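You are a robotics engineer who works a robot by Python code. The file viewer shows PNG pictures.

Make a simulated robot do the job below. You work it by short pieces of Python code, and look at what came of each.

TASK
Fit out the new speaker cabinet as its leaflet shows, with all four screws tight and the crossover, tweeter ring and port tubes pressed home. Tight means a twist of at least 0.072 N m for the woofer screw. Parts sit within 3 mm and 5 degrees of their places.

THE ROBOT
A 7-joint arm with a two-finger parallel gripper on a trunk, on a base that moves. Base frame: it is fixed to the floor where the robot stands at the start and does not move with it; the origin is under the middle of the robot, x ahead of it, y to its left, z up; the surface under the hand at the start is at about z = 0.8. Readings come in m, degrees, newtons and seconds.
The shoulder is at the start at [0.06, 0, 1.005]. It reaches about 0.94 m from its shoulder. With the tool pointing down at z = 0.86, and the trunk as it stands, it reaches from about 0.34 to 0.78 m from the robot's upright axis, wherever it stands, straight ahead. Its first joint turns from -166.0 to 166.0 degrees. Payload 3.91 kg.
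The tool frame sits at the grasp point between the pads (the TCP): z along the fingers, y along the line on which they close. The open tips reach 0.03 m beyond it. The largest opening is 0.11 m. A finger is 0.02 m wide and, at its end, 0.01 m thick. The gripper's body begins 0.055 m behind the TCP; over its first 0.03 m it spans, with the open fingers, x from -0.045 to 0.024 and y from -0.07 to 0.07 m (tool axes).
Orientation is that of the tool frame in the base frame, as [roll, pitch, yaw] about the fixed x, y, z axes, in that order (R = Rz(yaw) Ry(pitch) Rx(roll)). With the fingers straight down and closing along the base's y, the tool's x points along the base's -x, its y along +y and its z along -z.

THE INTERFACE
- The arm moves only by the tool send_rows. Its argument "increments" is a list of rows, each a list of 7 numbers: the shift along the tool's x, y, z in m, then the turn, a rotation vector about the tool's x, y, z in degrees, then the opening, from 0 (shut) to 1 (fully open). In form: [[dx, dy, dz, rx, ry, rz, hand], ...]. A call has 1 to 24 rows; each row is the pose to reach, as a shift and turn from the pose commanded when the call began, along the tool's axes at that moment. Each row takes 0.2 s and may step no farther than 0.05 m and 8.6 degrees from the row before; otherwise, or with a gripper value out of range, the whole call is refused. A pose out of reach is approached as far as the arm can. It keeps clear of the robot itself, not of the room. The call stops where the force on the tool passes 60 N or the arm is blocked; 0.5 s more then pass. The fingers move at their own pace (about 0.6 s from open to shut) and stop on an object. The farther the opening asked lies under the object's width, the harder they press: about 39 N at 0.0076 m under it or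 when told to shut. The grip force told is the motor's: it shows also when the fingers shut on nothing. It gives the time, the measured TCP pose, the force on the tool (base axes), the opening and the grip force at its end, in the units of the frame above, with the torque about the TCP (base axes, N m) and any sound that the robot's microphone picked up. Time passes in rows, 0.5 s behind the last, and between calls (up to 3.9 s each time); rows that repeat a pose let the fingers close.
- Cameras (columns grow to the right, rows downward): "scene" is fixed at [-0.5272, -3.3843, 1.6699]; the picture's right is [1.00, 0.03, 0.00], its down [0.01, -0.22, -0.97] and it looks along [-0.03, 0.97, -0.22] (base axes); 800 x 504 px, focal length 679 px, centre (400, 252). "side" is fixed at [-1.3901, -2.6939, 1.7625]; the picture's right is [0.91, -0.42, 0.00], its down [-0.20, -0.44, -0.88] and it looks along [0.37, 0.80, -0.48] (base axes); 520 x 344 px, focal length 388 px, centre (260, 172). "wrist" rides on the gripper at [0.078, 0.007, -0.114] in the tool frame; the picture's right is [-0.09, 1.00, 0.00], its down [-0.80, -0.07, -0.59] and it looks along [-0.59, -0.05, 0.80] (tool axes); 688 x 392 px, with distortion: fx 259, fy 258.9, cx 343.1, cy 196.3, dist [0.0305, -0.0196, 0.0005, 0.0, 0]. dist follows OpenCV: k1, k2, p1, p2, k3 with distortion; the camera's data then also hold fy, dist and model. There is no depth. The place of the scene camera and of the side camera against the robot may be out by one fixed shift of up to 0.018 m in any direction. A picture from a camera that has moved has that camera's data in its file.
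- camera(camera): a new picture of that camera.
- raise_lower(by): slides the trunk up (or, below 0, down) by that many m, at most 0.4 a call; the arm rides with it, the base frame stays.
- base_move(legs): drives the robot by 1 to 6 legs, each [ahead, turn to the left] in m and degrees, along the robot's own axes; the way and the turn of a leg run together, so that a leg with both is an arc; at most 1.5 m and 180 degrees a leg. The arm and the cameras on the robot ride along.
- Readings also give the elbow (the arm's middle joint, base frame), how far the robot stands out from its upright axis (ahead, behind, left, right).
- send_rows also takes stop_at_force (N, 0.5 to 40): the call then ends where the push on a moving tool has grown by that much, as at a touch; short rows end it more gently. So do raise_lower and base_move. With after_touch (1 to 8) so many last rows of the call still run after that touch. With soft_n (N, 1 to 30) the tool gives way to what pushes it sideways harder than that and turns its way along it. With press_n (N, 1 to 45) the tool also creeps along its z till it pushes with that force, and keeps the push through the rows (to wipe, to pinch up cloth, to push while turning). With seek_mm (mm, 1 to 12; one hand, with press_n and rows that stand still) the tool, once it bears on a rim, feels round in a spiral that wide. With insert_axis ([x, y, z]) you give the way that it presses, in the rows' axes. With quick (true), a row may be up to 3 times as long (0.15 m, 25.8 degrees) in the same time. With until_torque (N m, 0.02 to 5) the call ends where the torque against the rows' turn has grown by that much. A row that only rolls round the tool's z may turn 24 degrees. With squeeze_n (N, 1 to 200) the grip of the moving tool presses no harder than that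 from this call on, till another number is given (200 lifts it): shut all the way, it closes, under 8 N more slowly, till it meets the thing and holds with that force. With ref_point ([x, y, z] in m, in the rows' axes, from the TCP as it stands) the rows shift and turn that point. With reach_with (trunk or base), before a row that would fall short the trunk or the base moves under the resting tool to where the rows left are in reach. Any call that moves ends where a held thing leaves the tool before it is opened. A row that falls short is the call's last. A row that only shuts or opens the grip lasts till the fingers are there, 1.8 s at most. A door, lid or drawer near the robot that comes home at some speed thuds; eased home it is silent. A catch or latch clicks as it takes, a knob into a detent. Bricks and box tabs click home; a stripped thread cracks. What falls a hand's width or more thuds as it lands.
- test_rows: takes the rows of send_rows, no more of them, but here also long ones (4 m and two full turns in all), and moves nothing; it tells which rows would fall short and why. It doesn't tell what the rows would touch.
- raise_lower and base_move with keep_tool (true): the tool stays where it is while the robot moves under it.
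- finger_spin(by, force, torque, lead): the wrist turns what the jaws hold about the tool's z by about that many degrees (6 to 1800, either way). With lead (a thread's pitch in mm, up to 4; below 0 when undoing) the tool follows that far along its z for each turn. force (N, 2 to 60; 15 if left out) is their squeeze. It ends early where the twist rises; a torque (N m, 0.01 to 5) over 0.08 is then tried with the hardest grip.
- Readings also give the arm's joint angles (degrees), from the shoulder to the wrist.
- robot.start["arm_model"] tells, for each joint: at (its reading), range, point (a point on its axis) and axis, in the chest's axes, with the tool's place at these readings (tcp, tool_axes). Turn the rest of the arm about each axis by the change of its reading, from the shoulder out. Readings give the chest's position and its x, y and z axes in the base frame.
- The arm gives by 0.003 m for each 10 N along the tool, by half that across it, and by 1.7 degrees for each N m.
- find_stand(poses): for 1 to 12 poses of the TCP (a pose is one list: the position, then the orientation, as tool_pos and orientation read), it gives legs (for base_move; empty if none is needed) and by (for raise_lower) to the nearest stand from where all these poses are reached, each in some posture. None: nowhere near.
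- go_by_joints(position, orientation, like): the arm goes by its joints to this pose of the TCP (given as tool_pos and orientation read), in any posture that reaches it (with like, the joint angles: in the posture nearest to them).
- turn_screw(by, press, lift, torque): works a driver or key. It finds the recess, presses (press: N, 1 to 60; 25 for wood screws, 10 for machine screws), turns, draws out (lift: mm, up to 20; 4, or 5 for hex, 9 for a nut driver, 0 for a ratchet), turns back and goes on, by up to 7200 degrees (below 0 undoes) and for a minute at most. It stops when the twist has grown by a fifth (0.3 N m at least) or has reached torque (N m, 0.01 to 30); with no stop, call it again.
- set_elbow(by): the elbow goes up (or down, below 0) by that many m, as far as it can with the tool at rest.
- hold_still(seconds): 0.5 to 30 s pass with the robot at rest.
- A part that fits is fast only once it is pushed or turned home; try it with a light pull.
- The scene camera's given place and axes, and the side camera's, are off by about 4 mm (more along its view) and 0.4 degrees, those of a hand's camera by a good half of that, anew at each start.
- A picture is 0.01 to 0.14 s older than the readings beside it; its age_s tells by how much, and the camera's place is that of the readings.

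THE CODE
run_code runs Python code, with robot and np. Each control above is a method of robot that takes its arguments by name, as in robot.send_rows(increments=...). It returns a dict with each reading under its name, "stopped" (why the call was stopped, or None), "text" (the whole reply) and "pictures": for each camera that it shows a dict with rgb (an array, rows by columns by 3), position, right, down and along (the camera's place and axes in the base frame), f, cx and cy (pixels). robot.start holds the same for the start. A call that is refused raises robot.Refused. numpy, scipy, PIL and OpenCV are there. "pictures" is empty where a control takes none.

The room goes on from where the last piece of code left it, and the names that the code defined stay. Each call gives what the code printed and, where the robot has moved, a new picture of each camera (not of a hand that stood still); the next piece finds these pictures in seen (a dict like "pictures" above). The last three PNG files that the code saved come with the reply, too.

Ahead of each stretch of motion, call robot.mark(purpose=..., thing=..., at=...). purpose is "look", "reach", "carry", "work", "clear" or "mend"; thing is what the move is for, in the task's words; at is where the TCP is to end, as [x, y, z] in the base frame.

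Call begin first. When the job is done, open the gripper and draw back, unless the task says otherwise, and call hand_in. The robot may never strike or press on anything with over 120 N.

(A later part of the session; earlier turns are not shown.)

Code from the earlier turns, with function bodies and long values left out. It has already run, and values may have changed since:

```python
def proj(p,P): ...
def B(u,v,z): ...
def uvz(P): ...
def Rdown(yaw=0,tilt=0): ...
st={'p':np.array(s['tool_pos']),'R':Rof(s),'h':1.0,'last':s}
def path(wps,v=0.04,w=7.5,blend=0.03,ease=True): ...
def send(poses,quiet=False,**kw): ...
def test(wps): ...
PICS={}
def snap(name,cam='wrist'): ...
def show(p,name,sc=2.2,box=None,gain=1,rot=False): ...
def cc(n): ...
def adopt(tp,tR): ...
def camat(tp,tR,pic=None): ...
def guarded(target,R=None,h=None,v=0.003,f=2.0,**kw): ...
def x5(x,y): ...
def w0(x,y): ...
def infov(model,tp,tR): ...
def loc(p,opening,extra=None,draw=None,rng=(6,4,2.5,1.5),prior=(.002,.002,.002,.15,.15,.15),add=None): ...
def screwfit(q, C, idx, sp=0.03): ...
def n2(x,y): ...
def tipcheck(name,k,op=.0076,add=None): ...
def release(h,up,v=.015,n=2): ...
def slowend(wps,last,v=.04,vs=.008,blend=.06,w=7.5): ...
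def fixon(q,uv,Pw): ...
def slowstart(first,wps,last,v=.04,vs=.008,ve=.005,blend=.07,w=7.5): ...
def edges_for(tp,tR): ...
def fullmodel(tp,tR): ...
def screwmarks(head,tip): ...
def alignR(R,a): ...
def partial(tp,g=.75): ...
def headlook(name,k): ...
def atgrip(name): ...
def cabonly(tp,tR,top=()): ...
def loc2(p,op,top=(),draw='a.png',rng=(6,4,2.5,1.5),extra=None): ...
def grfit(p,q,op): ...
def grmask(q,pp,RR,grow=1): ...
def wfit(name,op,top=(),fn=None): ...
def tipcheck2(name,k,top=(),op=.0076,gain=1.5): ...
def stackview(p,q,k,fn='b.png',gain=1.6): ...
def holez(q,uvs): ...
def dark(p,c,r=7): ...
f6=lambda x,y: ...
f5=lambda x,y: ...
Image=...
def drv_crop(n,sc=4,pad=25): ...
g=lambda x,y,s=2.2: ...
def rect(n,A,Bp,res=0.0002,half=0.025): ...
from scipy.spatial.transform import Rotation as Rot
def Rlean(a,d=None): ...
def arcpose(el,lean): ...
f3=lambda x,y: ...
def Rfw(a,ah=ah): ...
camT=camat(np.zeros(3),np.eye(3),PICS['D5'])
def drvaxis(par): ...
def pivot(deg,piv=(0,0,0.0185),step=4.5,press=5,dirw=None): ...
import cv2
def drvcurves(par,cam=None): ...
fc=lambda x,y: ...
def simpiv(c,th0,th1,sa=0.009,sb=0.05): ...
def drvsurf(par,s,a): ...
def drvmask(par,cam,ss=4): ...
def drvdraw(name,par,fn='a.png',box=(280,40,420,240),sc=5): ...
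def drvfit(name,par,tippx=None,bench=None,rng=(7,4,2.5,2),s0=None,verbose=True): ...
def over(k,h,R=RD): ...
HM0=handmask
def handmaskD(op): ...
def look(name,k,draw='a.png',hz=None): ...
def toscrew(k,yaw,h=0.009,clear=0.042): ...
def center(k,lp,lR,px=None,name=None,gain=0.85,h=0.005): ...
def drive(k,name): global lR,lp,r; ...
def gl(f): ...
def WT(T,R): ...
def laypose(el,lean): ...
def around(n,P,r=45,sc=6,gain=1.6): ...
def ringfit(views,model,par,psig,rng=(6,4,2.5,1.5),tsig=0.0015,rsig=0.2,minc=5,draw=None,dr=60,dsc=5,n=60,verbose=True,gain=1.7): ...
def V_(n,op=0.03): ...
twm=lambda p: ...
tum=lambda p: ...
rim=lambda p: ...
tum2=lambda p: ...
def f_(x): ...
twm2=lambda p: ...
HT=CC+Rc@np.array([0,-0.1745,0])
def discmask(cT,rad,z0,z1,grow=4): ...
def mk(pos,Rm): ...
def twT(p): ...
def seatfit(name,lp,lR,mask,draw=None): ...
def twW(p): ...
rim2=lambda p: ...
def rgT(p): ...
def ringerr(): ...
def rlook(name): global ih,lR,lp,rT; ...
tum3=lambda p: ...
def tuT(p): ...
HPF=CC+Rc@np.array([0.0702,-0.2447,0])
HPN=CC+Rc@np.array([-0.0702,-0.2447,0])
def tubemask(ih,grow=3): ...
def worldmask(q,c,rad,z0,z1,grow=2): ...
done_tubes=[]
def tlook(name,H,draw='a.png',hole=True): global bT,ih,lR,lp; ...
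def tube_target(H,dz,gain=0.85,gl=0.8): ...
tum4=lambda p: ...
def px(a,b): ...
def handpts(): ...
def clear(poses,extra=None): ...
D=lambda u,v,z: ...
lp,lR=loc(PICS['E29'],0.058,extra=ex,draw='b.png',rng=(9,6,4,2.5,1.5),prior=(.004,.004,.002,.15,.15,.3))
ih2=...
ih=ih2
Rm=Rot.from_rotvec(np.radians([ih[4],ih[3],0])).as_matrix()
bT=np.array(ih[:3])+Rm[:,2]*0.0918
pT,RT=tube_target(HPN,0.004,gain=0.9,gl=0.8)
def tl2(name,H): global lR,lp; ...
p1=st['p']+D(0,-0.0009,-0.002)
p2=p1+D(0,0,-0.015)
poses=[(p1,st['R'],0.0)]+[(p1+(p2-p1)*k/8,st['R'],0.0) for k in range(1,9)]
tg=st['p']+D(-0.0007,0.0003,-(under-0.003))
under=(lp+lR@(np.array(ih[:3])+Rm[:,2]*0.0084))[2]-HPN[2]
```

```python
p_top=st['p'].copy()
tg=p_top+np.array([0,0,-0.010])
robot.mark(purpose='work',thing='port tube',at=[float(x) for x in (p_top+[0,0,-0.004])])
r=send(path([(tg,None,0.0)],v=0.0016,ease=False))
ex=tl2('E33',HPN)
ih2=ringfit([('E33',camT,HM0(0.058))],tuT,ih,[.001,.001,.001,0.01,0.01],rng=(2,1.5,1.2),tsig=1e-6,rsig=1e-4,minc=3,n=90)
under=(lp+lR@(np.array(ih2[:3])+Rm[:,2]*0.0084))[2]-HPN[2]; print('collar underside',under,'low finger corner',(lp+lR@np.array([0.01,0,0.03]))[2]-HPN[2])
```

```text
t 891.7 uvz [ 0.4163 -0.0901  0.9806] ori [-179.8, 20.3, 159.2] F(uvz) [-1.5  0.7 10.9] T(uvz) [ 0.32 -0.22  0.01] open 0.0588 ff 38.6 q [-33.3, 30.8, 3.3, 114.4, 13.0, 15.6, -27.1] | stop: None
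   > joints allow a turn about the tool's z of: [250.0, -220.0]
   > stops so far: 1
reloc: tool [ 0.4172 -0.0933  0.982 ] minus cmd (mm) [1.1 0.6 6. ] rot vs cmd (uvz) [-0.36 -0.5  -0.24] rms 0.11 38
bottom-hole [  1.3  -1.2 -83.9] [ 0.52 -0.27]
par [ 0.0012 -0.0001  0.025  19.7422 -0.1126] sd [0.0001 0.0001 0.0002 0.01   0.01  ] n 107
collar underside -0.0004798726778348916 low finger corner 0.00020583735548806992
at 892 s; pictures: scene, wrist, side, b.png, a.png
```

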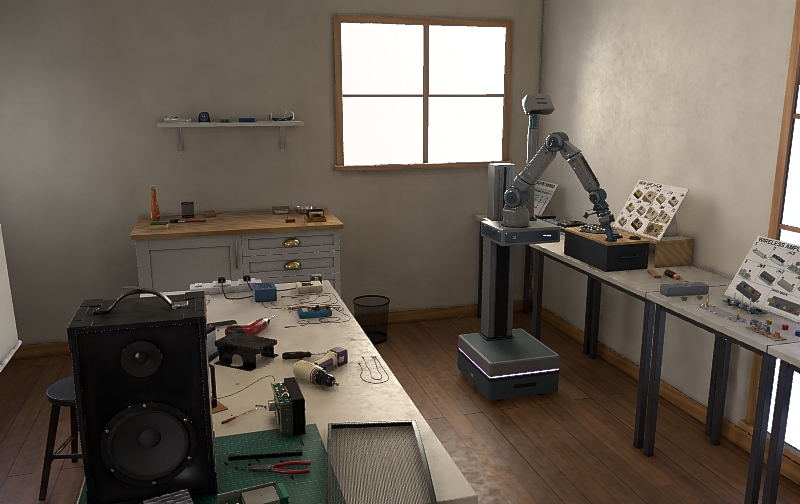

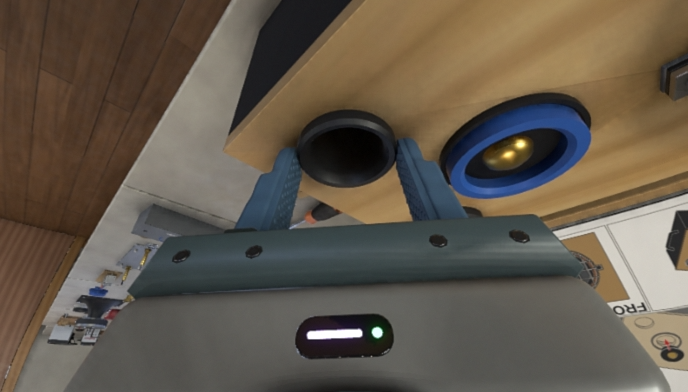

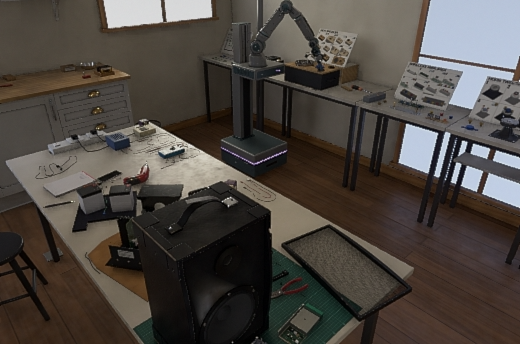

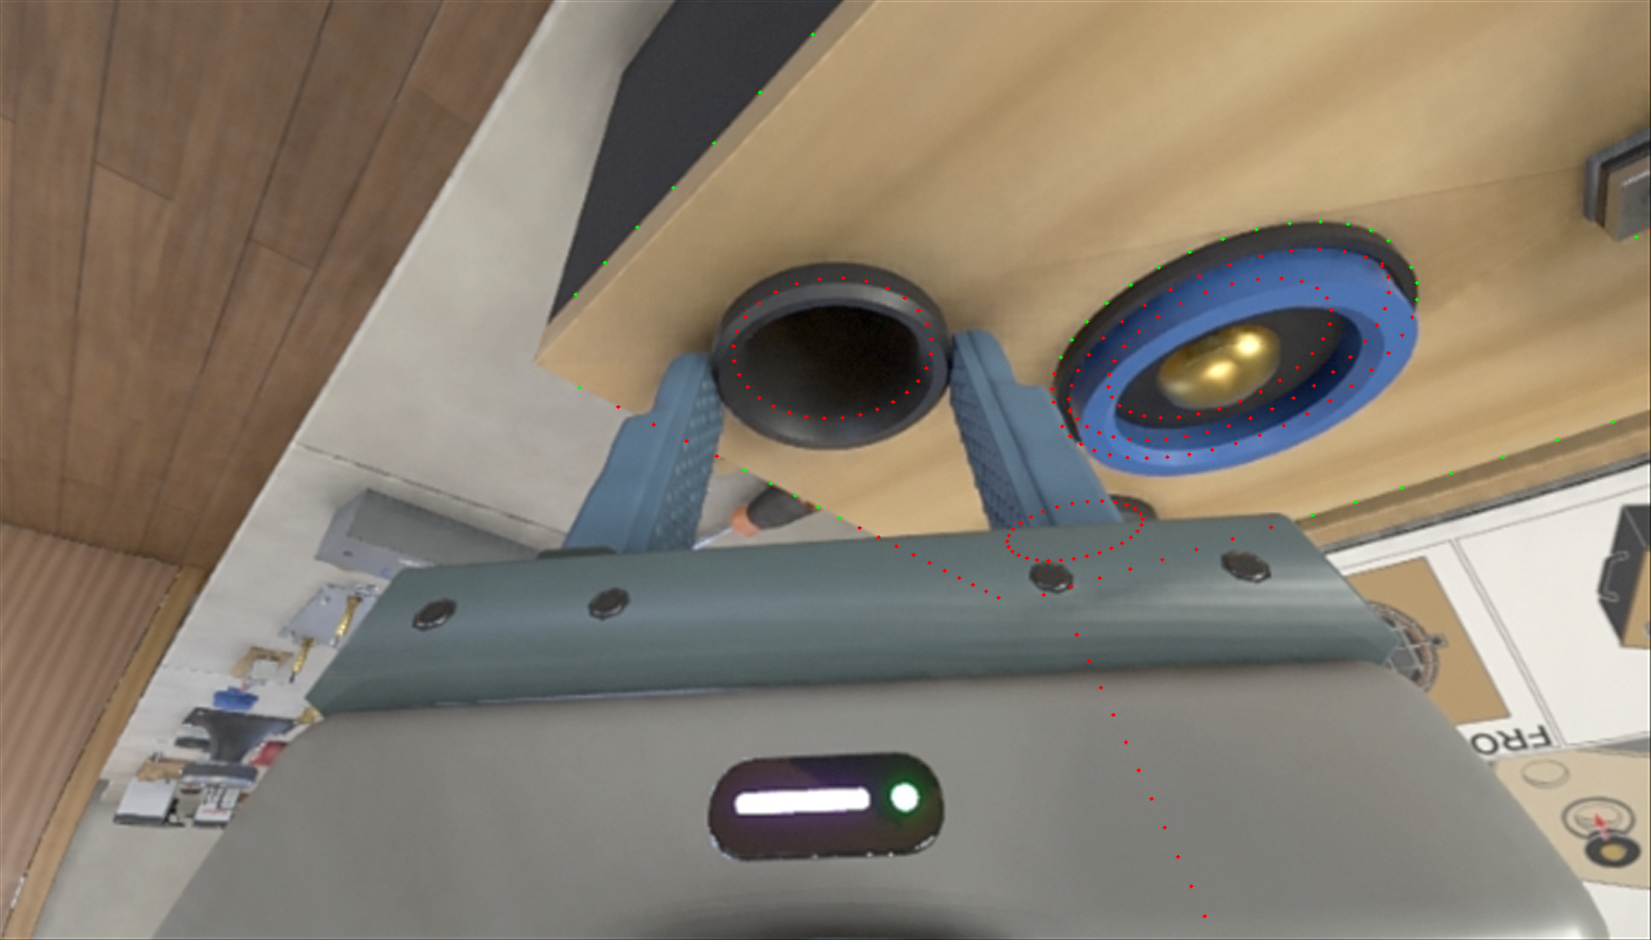

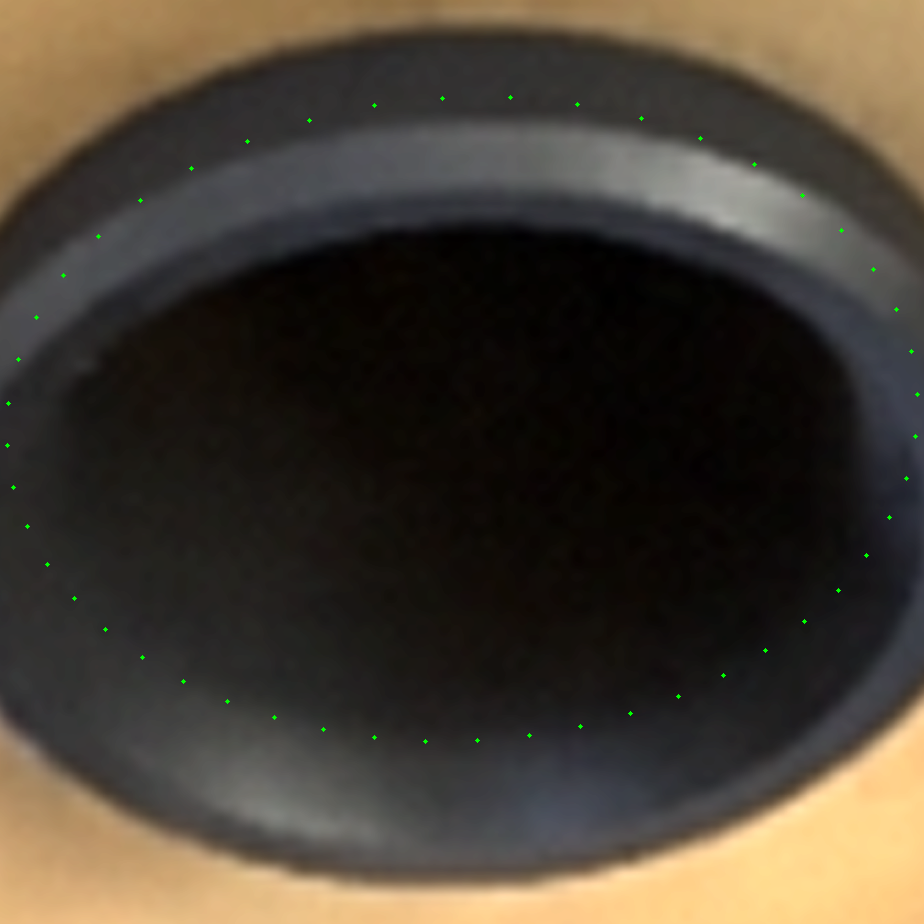

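```python
off=D(0.001,0.0009,0.0002)   # true minus commanded
Rcur=st['R'].copy(); gp=np.array([0.0012,0,0.025])
p_n=st['p']+np.array([0,0,0.0063]); piv0=p_n+Rcur@gp
Rv=Rcur@Rot.from_euler('y',19.7,degrees=True).as_matrix(); print(uvz(Rv[:,2]))
Ct=HPN+np.array([0,0,0.0080])-off; gp1=np.array([0,0,0.0243])
print(uvz(piv0),uvz(Ct))
poses=[(p_n,Rcur,0.60),(p_n,Rcur,0.60)]
for k in(0.2,0.5,0.8,1.0):
    Rk=Rcur@Rot.from_euler('y',19.7*k,degrees=True).as_matrix(); pv=piv0+(Ct-piv0)*k+np.array([0,0,0.001*np.sin(np.pi*k)]); g=gp+(gp1-gp)*k
    poses.append((pv-Rk@g,Rk,0.60))
test([poses[-1]])
robot.mark(purpose='mend',thing='port tube',at=[float(x) for x in poses[-1][0]])
r=send(poses)
snap('E34')
tuT2=lambda p:[tuT(p)[0],tuT(p)[2]]
ih=ringfit([('E34',camT,HM0(0.066))],tuT2,[0,0,0.0243,0,0],[.002,.002,.002,0.3,0.3],rng=(4,3,2,1.5),tsig=1e-6,rsig=1e-4,minc=2,n=90,draw='c.png',dr=70,dsc=6)
Rm=np.eye(3); bT=np.array(ih[:3])+Rm[:,2]*0.0918
ex=tl2('E34',HPN); print('collar top above baffle',(lp+lR@ih[:3])[2]-HPN[2],uvz(lp+lR@ih[:3]-HPN))
```

```text
[-0.0003 -0.0003 -1.    ]
[ 0.4218 -0.0984  0.9584] [ 0.4217 -0.0982  0.958 ]
every row is in reach
t 893.3 uvz [ 0.4219 -0.0945  0.9809] ori [-179.7, 0.1, 159.3] F(uvz) [-0.2 -0.   0.4] T(uvz) [-0.01 -0.03 -0.03] open 0.0658 ff 0.1 q [-44.4, 37.6, -8.5, 98.5, 7.2, 44.1, -18.7] | stop: None
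   > joints allow a turn about the tool's z of: [230.0, -200.0]
   > stops so far: 1
par [-0.001   0.0003  0.0246  0.5976 -0.0783] sd [0.0002 0.0001 0.0003 0.2393 0.2492] n 117
reloc: tool [ 0.4227 -0.0978  0.9817] minus cmd (mm) [ 0.9  0.4 -0.6] rot vs cmd (uvz) [ 0.01  0.02 -0.08] rms 0.12 31
bottom-hole [  0.8  -0.9 -84.9] [-0.04 -0.01]
collar top above baffle 0.0068838876085989265 [ 0.0009 -0.0009  0.0069]
at 893 s; pictures: scene, wrist, side, c.png, b.png, a.png
```

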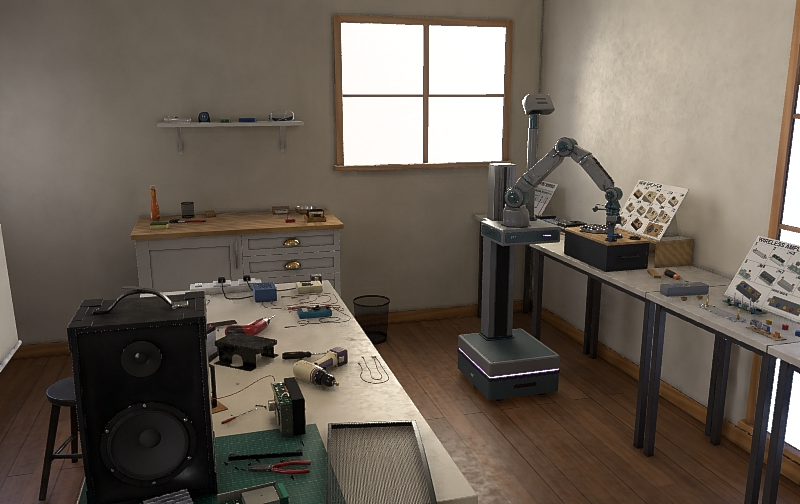

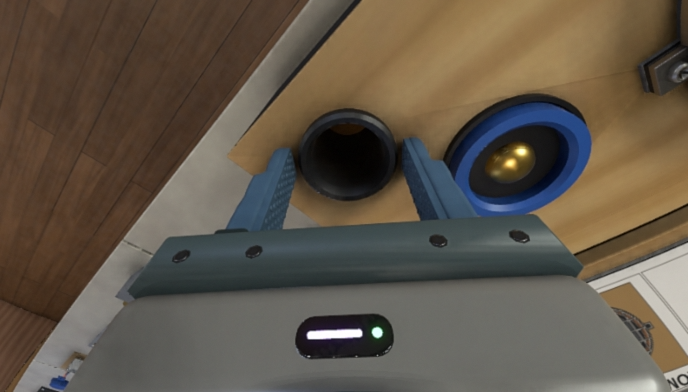

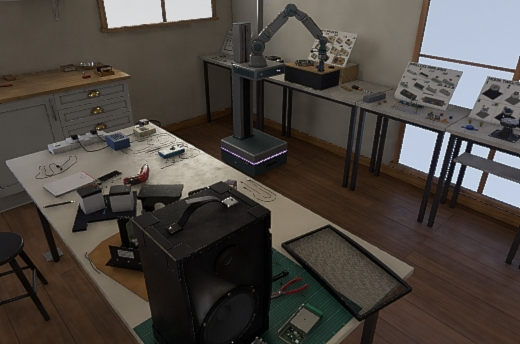

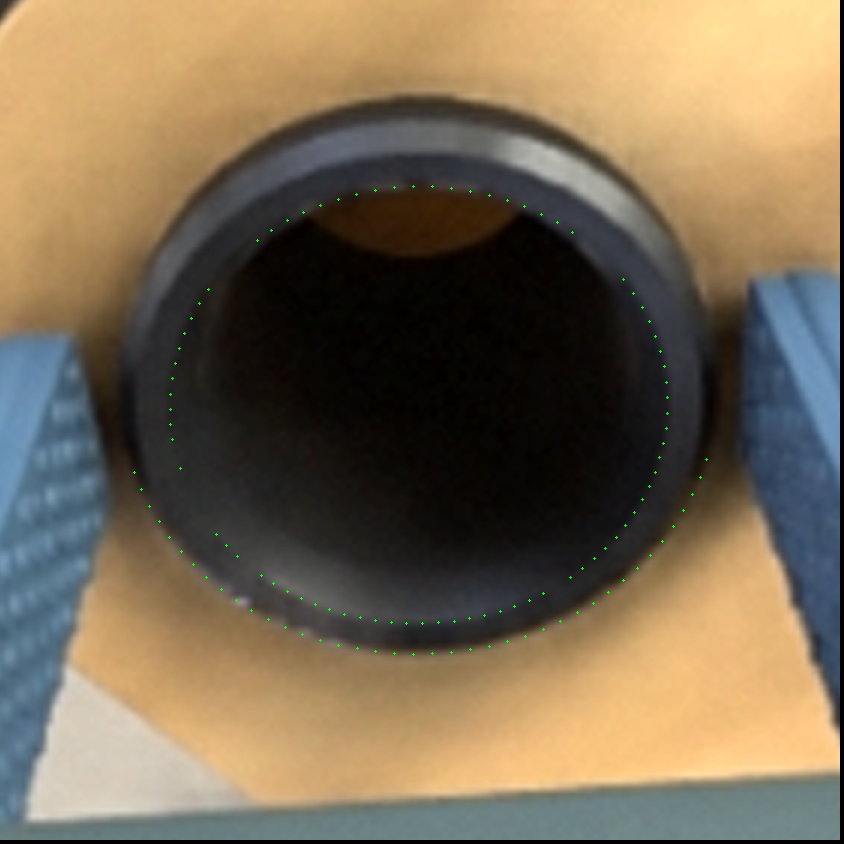

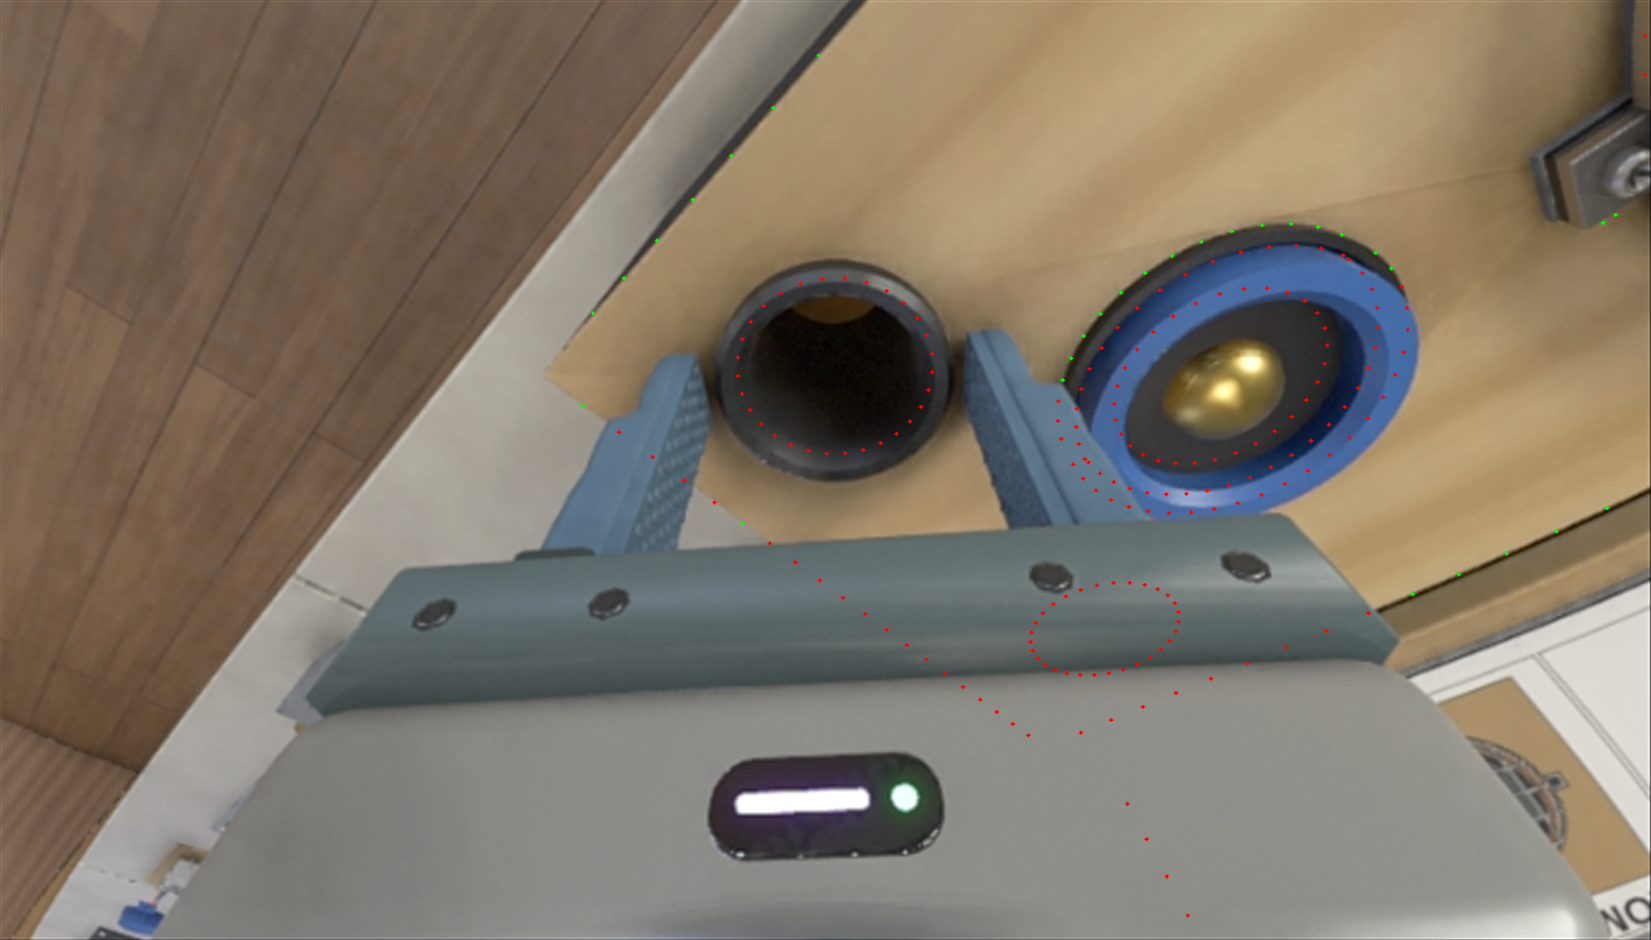

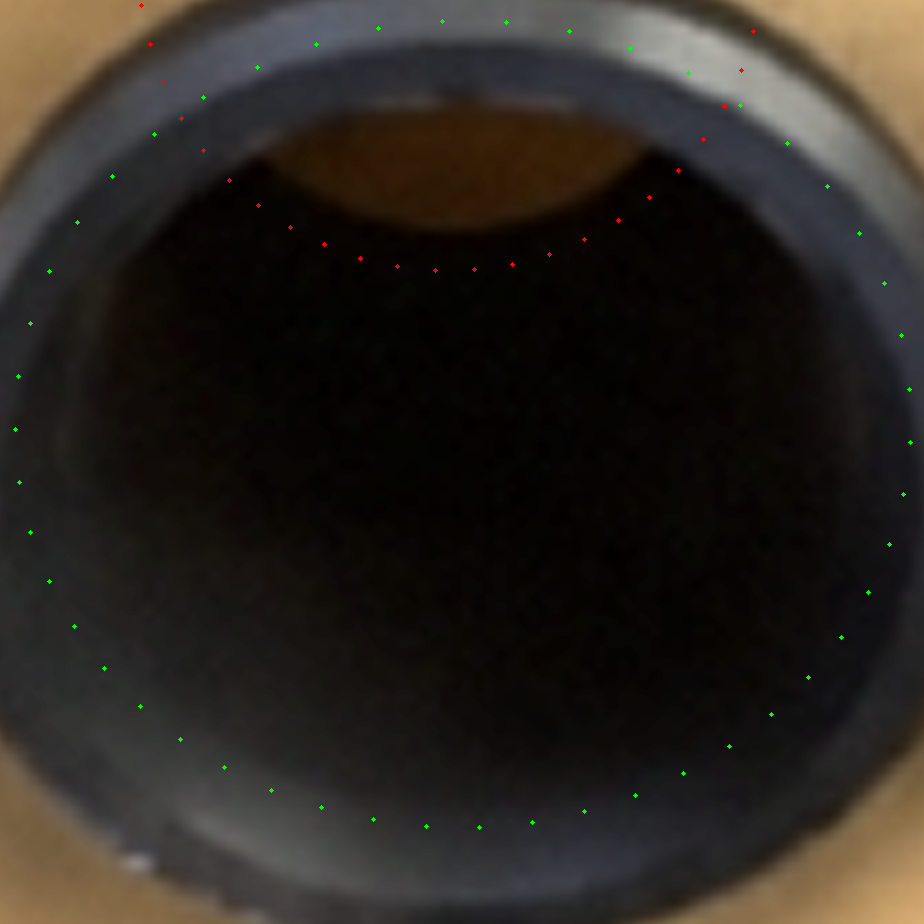

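```python
pn=st['p']+np.array([0,0,0.0005]); Rn=st['R'].copy()
robot.mark(purpose='work',thing='port tube',at=[float(x) for x in pn])
poses=[(pn,Rn,0.53),(pn,Rn,0.0)]+[(pn+np.array([0,0,-0.0075*k/5]),Rn,0.0) for k in range(1,6)]
r=send(poses)
ex=tl2('E35',HPN)
ih=ringfit([('E35',camT,HM0(0.058))],tuT2,ih,[.002,.002,.002,0.3,0.3],rng=(3,2,1.5),tsig=1e-6,rsig=1e-4,minc=2,n=90)
print('collar top above baffle',uvz(lp+lR@ih[:3]-HPN))
```

```text
t 895.6 uvz [ 0.4227 -0.0927  0.9811] ori [-179.7, 0.5, 159.4] F(uvz) [-0.1  4.  14.5] T(uvz) [ 0.09  0.08 -0.03] open 0.0587 ff 36.2 q [-44.2, 37.6, -8.3, 98.6, 7.3, 43.8, -18.9] | stop: None
   > joints allow a turn about the tool's z of: [230.0, -200.0]
   > heard: snap
   > stops so far: 1
reloc: tool [ 0.4225 -0.0969  0.9821] minus cmd (mm) [0.7 1.3 6.8] rot vs cmd (uvz) [-0.27 -0.29 -0.14] rms 0.16 31
bottom-hole [  1.2  -0.5 -84.5] [ 0.28 -0.29]
par [-0.001  -0.      0.0246  1.0503 -0.2022] sd [0.0002 0.0001 0.0003 0.2382 0.2458] n 110
collar top above baffle [ 0.0006 -0.0003  0.0074]
at 896 s; pictures: scene, wrist, side, b.png, a.png
```

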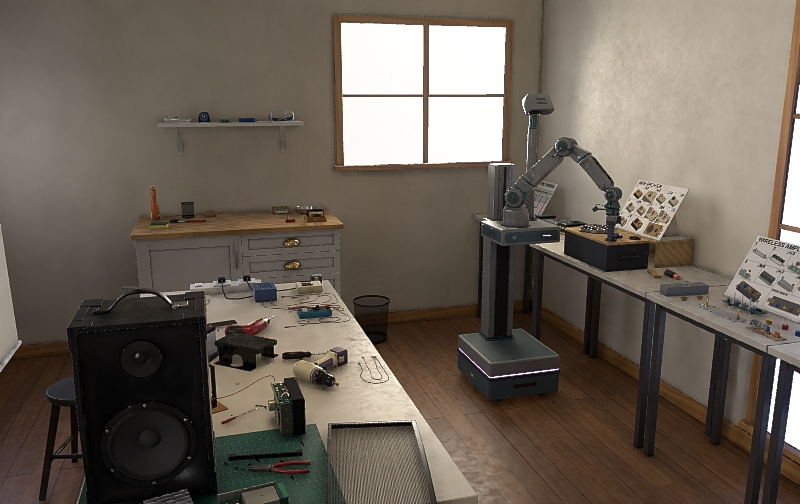

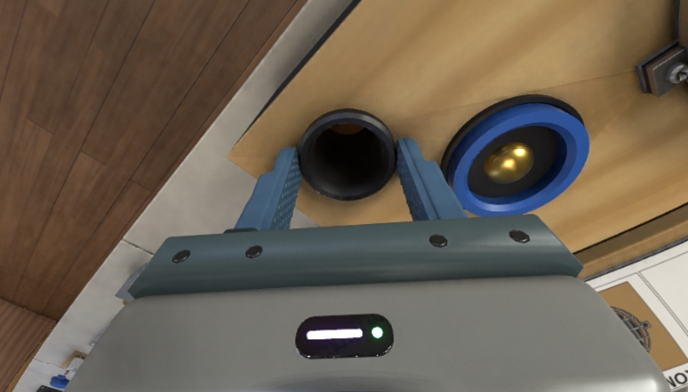

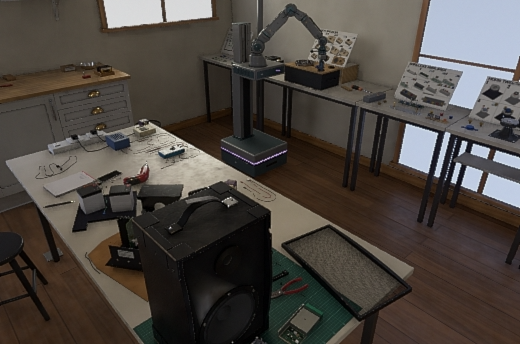

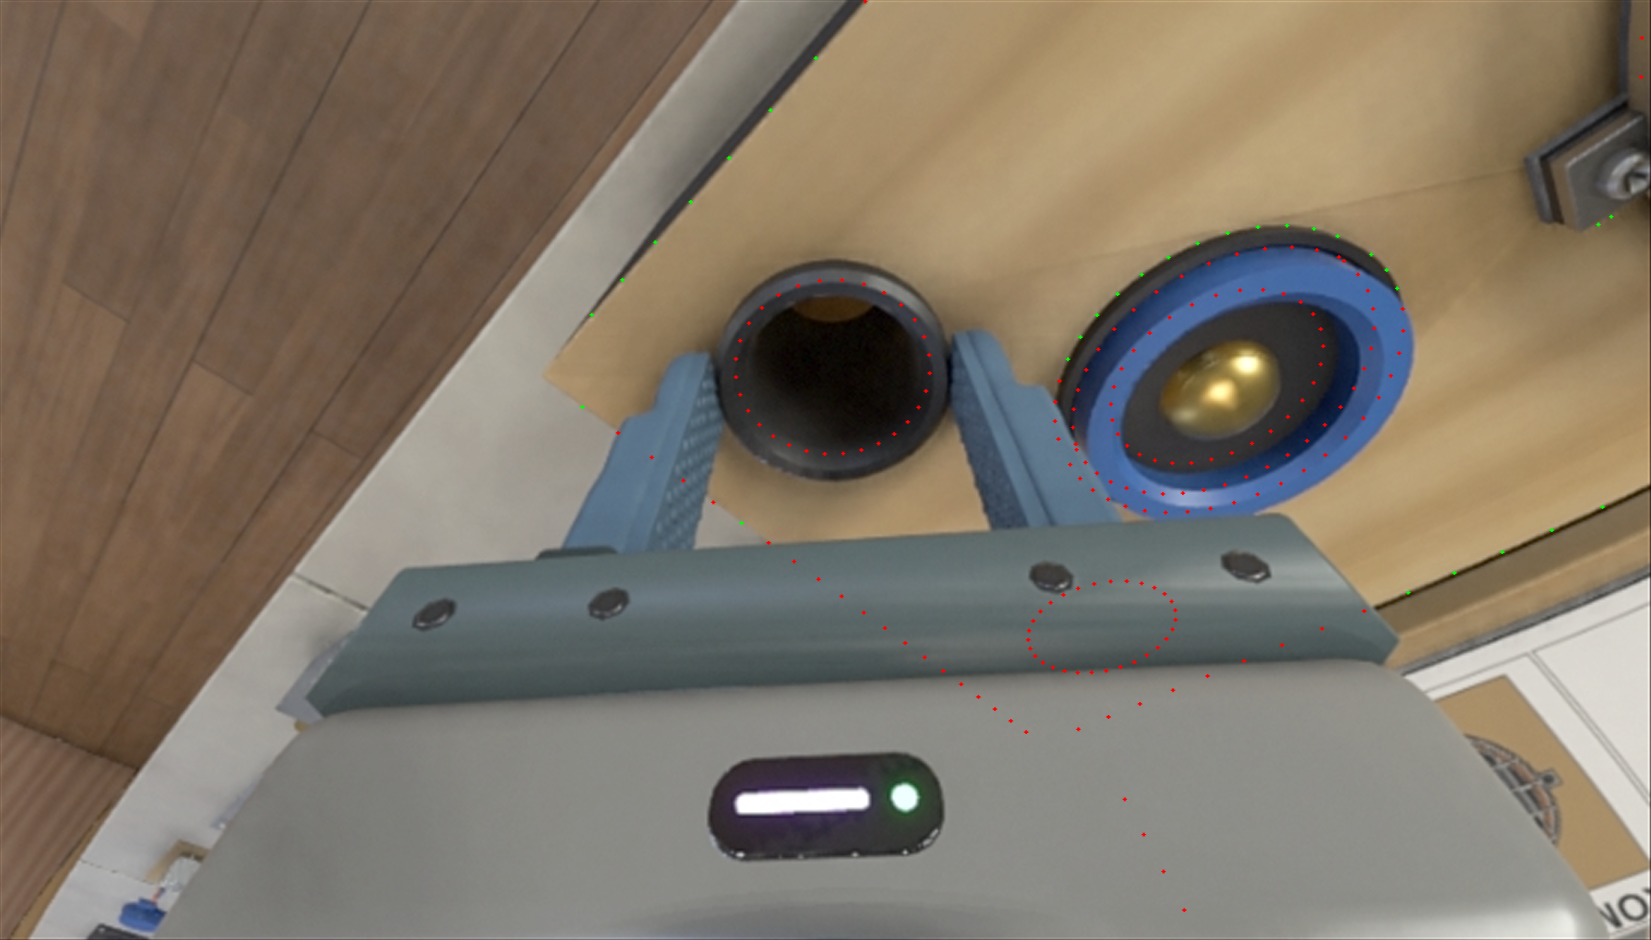

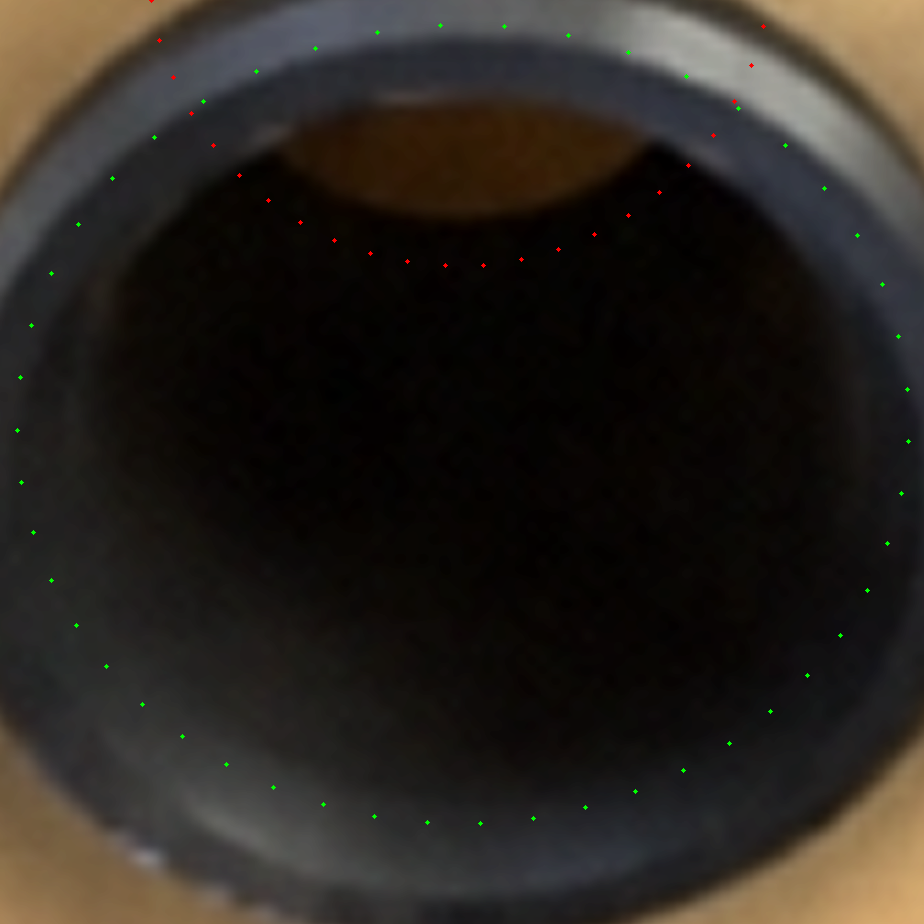

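```python
tg=pn+np.array([0,0,0.0018])
robot.mark(purpose='work',thing='port tube',at=[float(x) for x in tg])
r=send(path([(tg,None,0.0)],v=0.0032,ease=False))
ex=tl2('E36',HPN)
ih=ringfit([('E36',camT,HM0(0.058))],tuT2,ih,[.002,.002,.002,0.3,0.3],rng=(3,2,1.5),tsig=1e-6,rsig=1e-4,minc=2,n=90)
print('collar top above baffle',uvz(lp+lR@ih[:3]-HPN))
import os
for f in('a.png','b.png'): os.remove(f)
```

```text
t 896.4 uvz [ 0.4227 -0.0927  0.9811] ori [-179.7, 0.5, 159.4] F(uvz) [2.3 0.1 0.3] T(uvz) [-0.08 -0.04 -0.01] open 0.0587 ff 37.0 q [-44.2, 37.3, -8.3, 99.0, 7.2, 43.7, -18.8] | stop: None
   > joints allow a turn about the tool's z of: [230.0, -200.0]
   > stops so far: 1
reloc: tool [ 0.4225 -0.0968  0.9821] minus cmd (mm) [ 0.8  1.3 -2.5] rot vs cmd (uvz) [-0.25 -0.27 -0.16] rms 0.17 31
bottom-hole [  1.2  -0.5 -84.5] [ 0.26 -0.27]
par [-0.0009 -0.0001  0.0243  1.3631 -0.2623] sd [0.0002 0.0001 0.0003 0.237  0.2443] n 110
collar top above baffle [ 0.0005 -0.0003  0.0076]
at 896 s; pictures: scene, wrist, side
```

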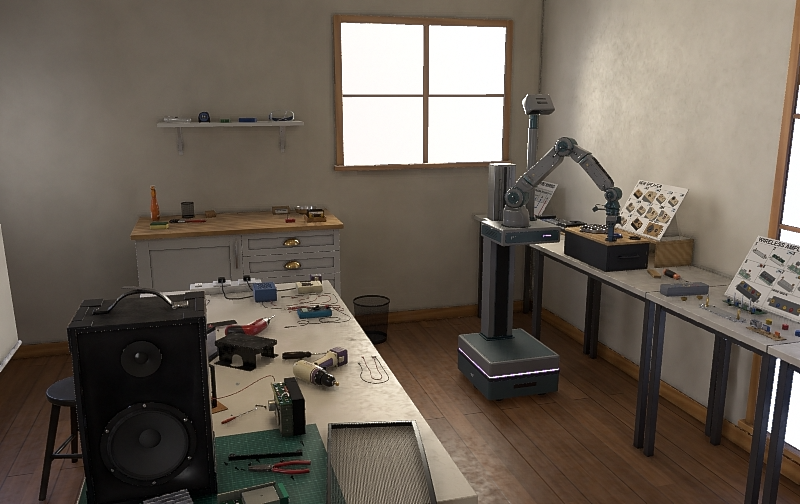

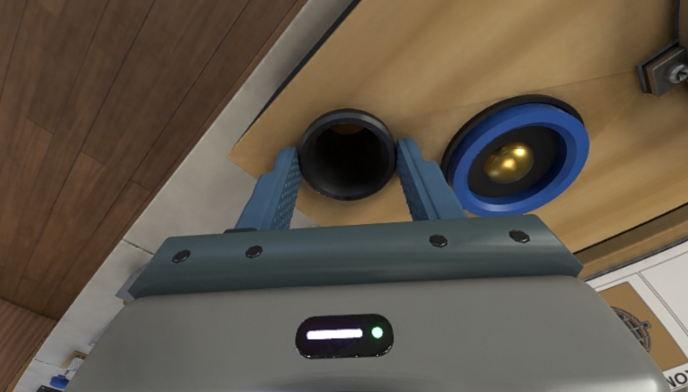

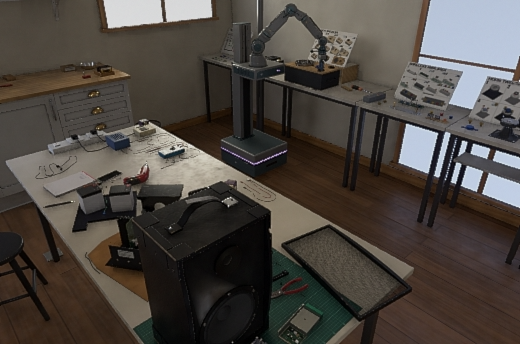

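```python
tg=st['p']+np.array([0,0,0.0025])
r=send([(tg,Rn,0.0)])
ex=tl2('E37',HPN)
ih=ringfit([('E37',camT,HM0(0.058))],tuT2,ih,[.002,.002,.002,0.3,0.3],rng=(3,2,1.5),tsig=1e-6,rsig=1e-4,minc=2,n=90)
print('collar top above baffle',uvz(lp+lR@ih[:3]-HPN))
for f in('a.png','b.png'): os.remove(f)
```

```text
t 896.8 uvz [ 0.4227 -0.0927  0.9811] ori [-179.7, 0.5, 159.4] F(uvz) [ 2.1 -0.3 -5.7] T(uvz) [-0.1  -0.08  0.03] open 0.0587 ff 37.0 q [-44.2, 37.2, -8.3, 99.0, 7.2, 43.7, -18.8] | stop: None
   > joints allow a turn about the tool's z of: [230.0, -200.0]
   > stops so far: 1
reloc: tool [ 0.4225 -0.0969  0.9822] minus cmd (mm) [ 0.8  1.3 -5. ] rot vs cmd (uvz) [-0.25 -0.26 -0.13] rms 0.17 31
bottom-hole [  1.2  -0.5 -84.4] [ 0.25 -0.27]
par [-0.0009 -0.0001  0.0243  1.5662 -0.2664] sd [0.0002 0.0001 0.0003 0.2352 0.2472] n 107
collar top above baffle [ 0.0005 -0.0003  0.0077]
at 897 s; pictures: scene, wrist, side
```

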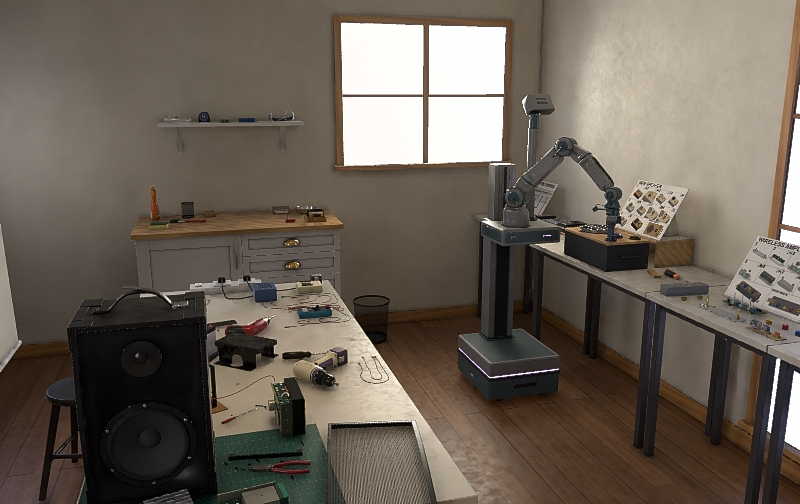

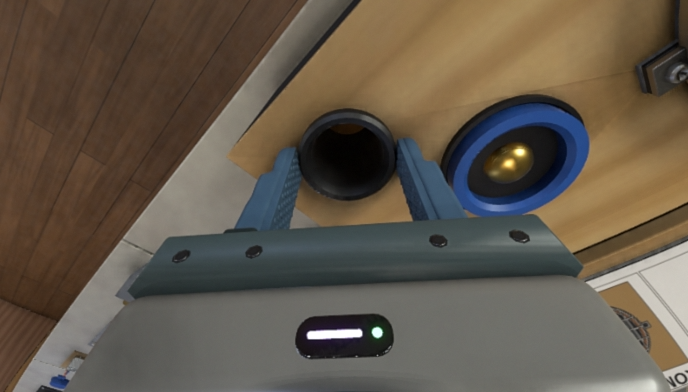

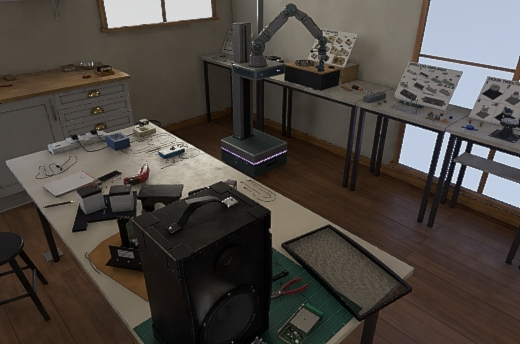

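```python
done_tubes.append(HPN)
p0=st['p']+np.array([0,0,-0.0025]); pf=B(0.40,0.0,1.22)
robot.mark(purpose='clear',thing='port tube',at=[float(x) for x in pf])
poses=[(p0,Rn,0.64)]*2
st0=dict(st); st['p'],st['h']=p0,0.64
poses+=slowstart((p0+[0,0,0.02],None,0.64),[(p0+D(-0.005,0.01,0.09),Rdown(-32),0.85),(pf,Rdown(0),1.0)],None,v=0.04,vs=0.01); st.update(st0)
test([poses[6],poses[-1]])
r=send(poses)
snap('E38')
show(PICS['E38'],'a.png',sc=2.6,gain=1.4)
```

```text
every row is in reach
t 899.7 uvz [0.4039 0.0077 1.2182] ori [-179.2, 0.2, -163.3] F(uvz) [ 0.   0.7 -0.1] T(uvz) [-0.03  0.01 -0.01] open 0.1088 ff 0.0 q [-44.6, 9.3, 0.0, 99.6, -0.4, 70.4, -43.8] | stop: None
   > joints allow a turn about the tool's z of: [220.0, -130.0]
   > stops so far: 1
at 900 s; pictures: scene, wrist, side, a.png
```

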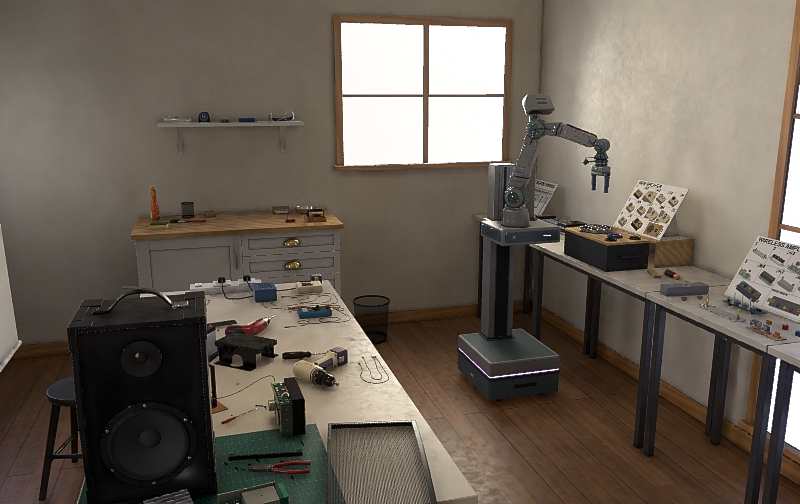

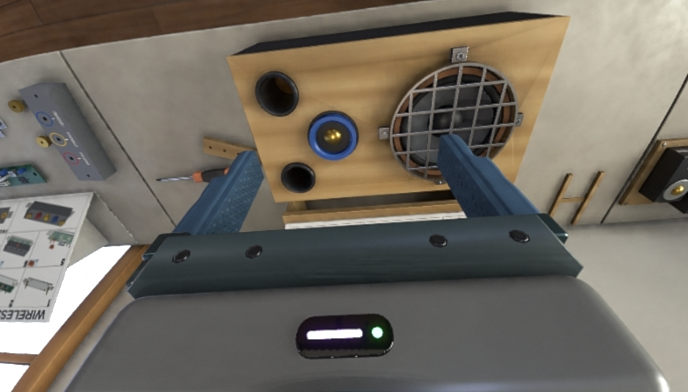

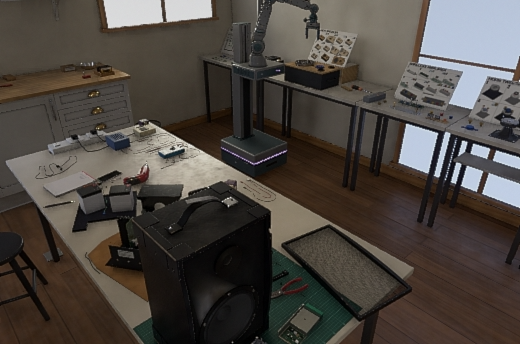

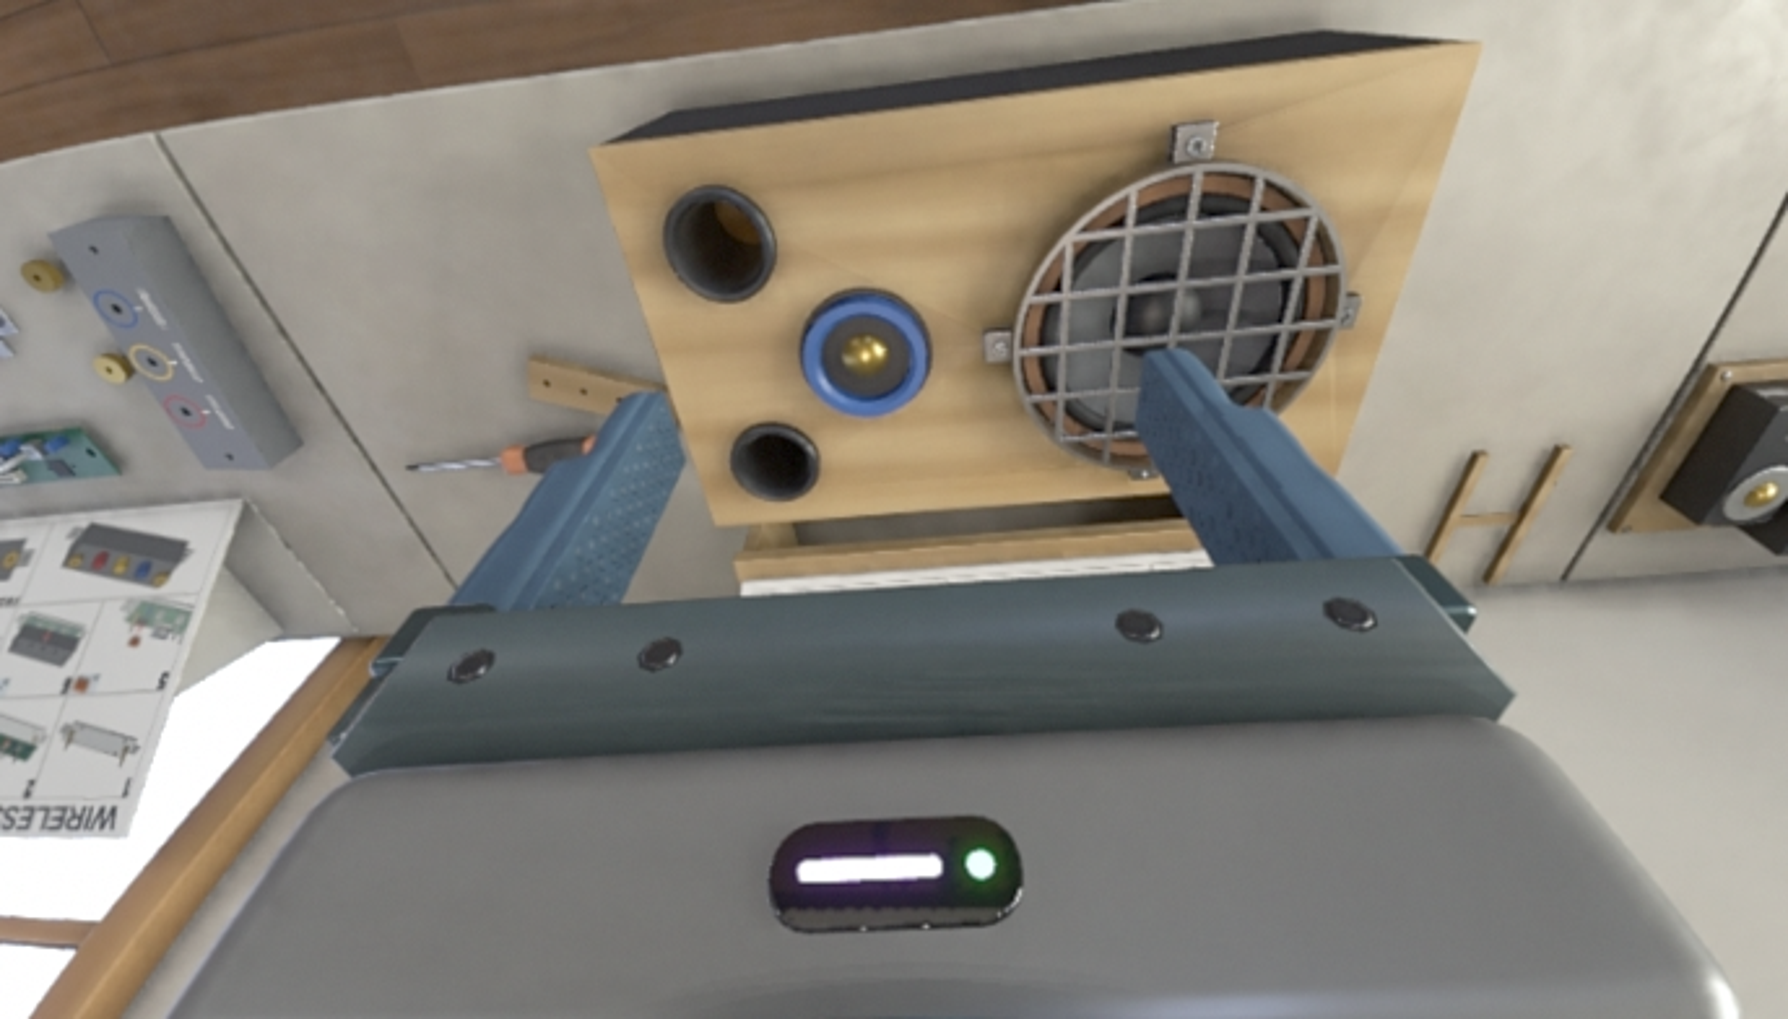

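```python
q=cc('E38'); ex=worldmask(q,HT,0.0365,0.004,0.0135,1)
for c in done_tubes: ex=np.maximum(ex,worldmask(q,c,0.031,0,0.009,3))
lp,lR=loc(PICS['E38'],0.109,extra=ex,rng=(6,4,2.5,1.5),prior=(.004,.004,.002,.3,.3,.3))
ql=camat(lp,lR,PICS['E38'])
for nm,H,rad,zt in(('far tube',HPF,0.0299,0.0071),('near tube',HPN,0.0299,0.0071),('ring',HT,0.0352,0.0125)):
    p=ringfit([('E38',ql,HM0(0.109))],lambda p:[(H+D(p[0],p[1],zt),p[2],80,280),(H+D(p[0],p[1],0.001 if 'tube' in nm else 0.008),p[2],-60,60)],[0,0,rad],[.003,.003,.001],rng=(2,1.5,1.2),tsig=1e-6,rsig=1e-4,minc=3,verbose=False)
    print(nm,'off (mm)',(p[:2]*1000).round(1),'r',round(p[2],4))
show(PICS['E38'],'a.png',sc=4.6,box=(215,5,585,215),gain=1.4)
```

```text
reloc: tool [0.4053 0.0066 1.2216] minus cmd (mm) [5.3 6.6 1.6] rot vs cmd (uvz) [-0.93  0.16 -0.43] rms 0.18 276
far tube off (mm) [0.2 0.7] r 0.03
near tube off (mm) [0.6 0.4] r 0.0303
ring off (mm) [1.7 0.6] r 0.0359
at 900 s; pictures: a.png
```

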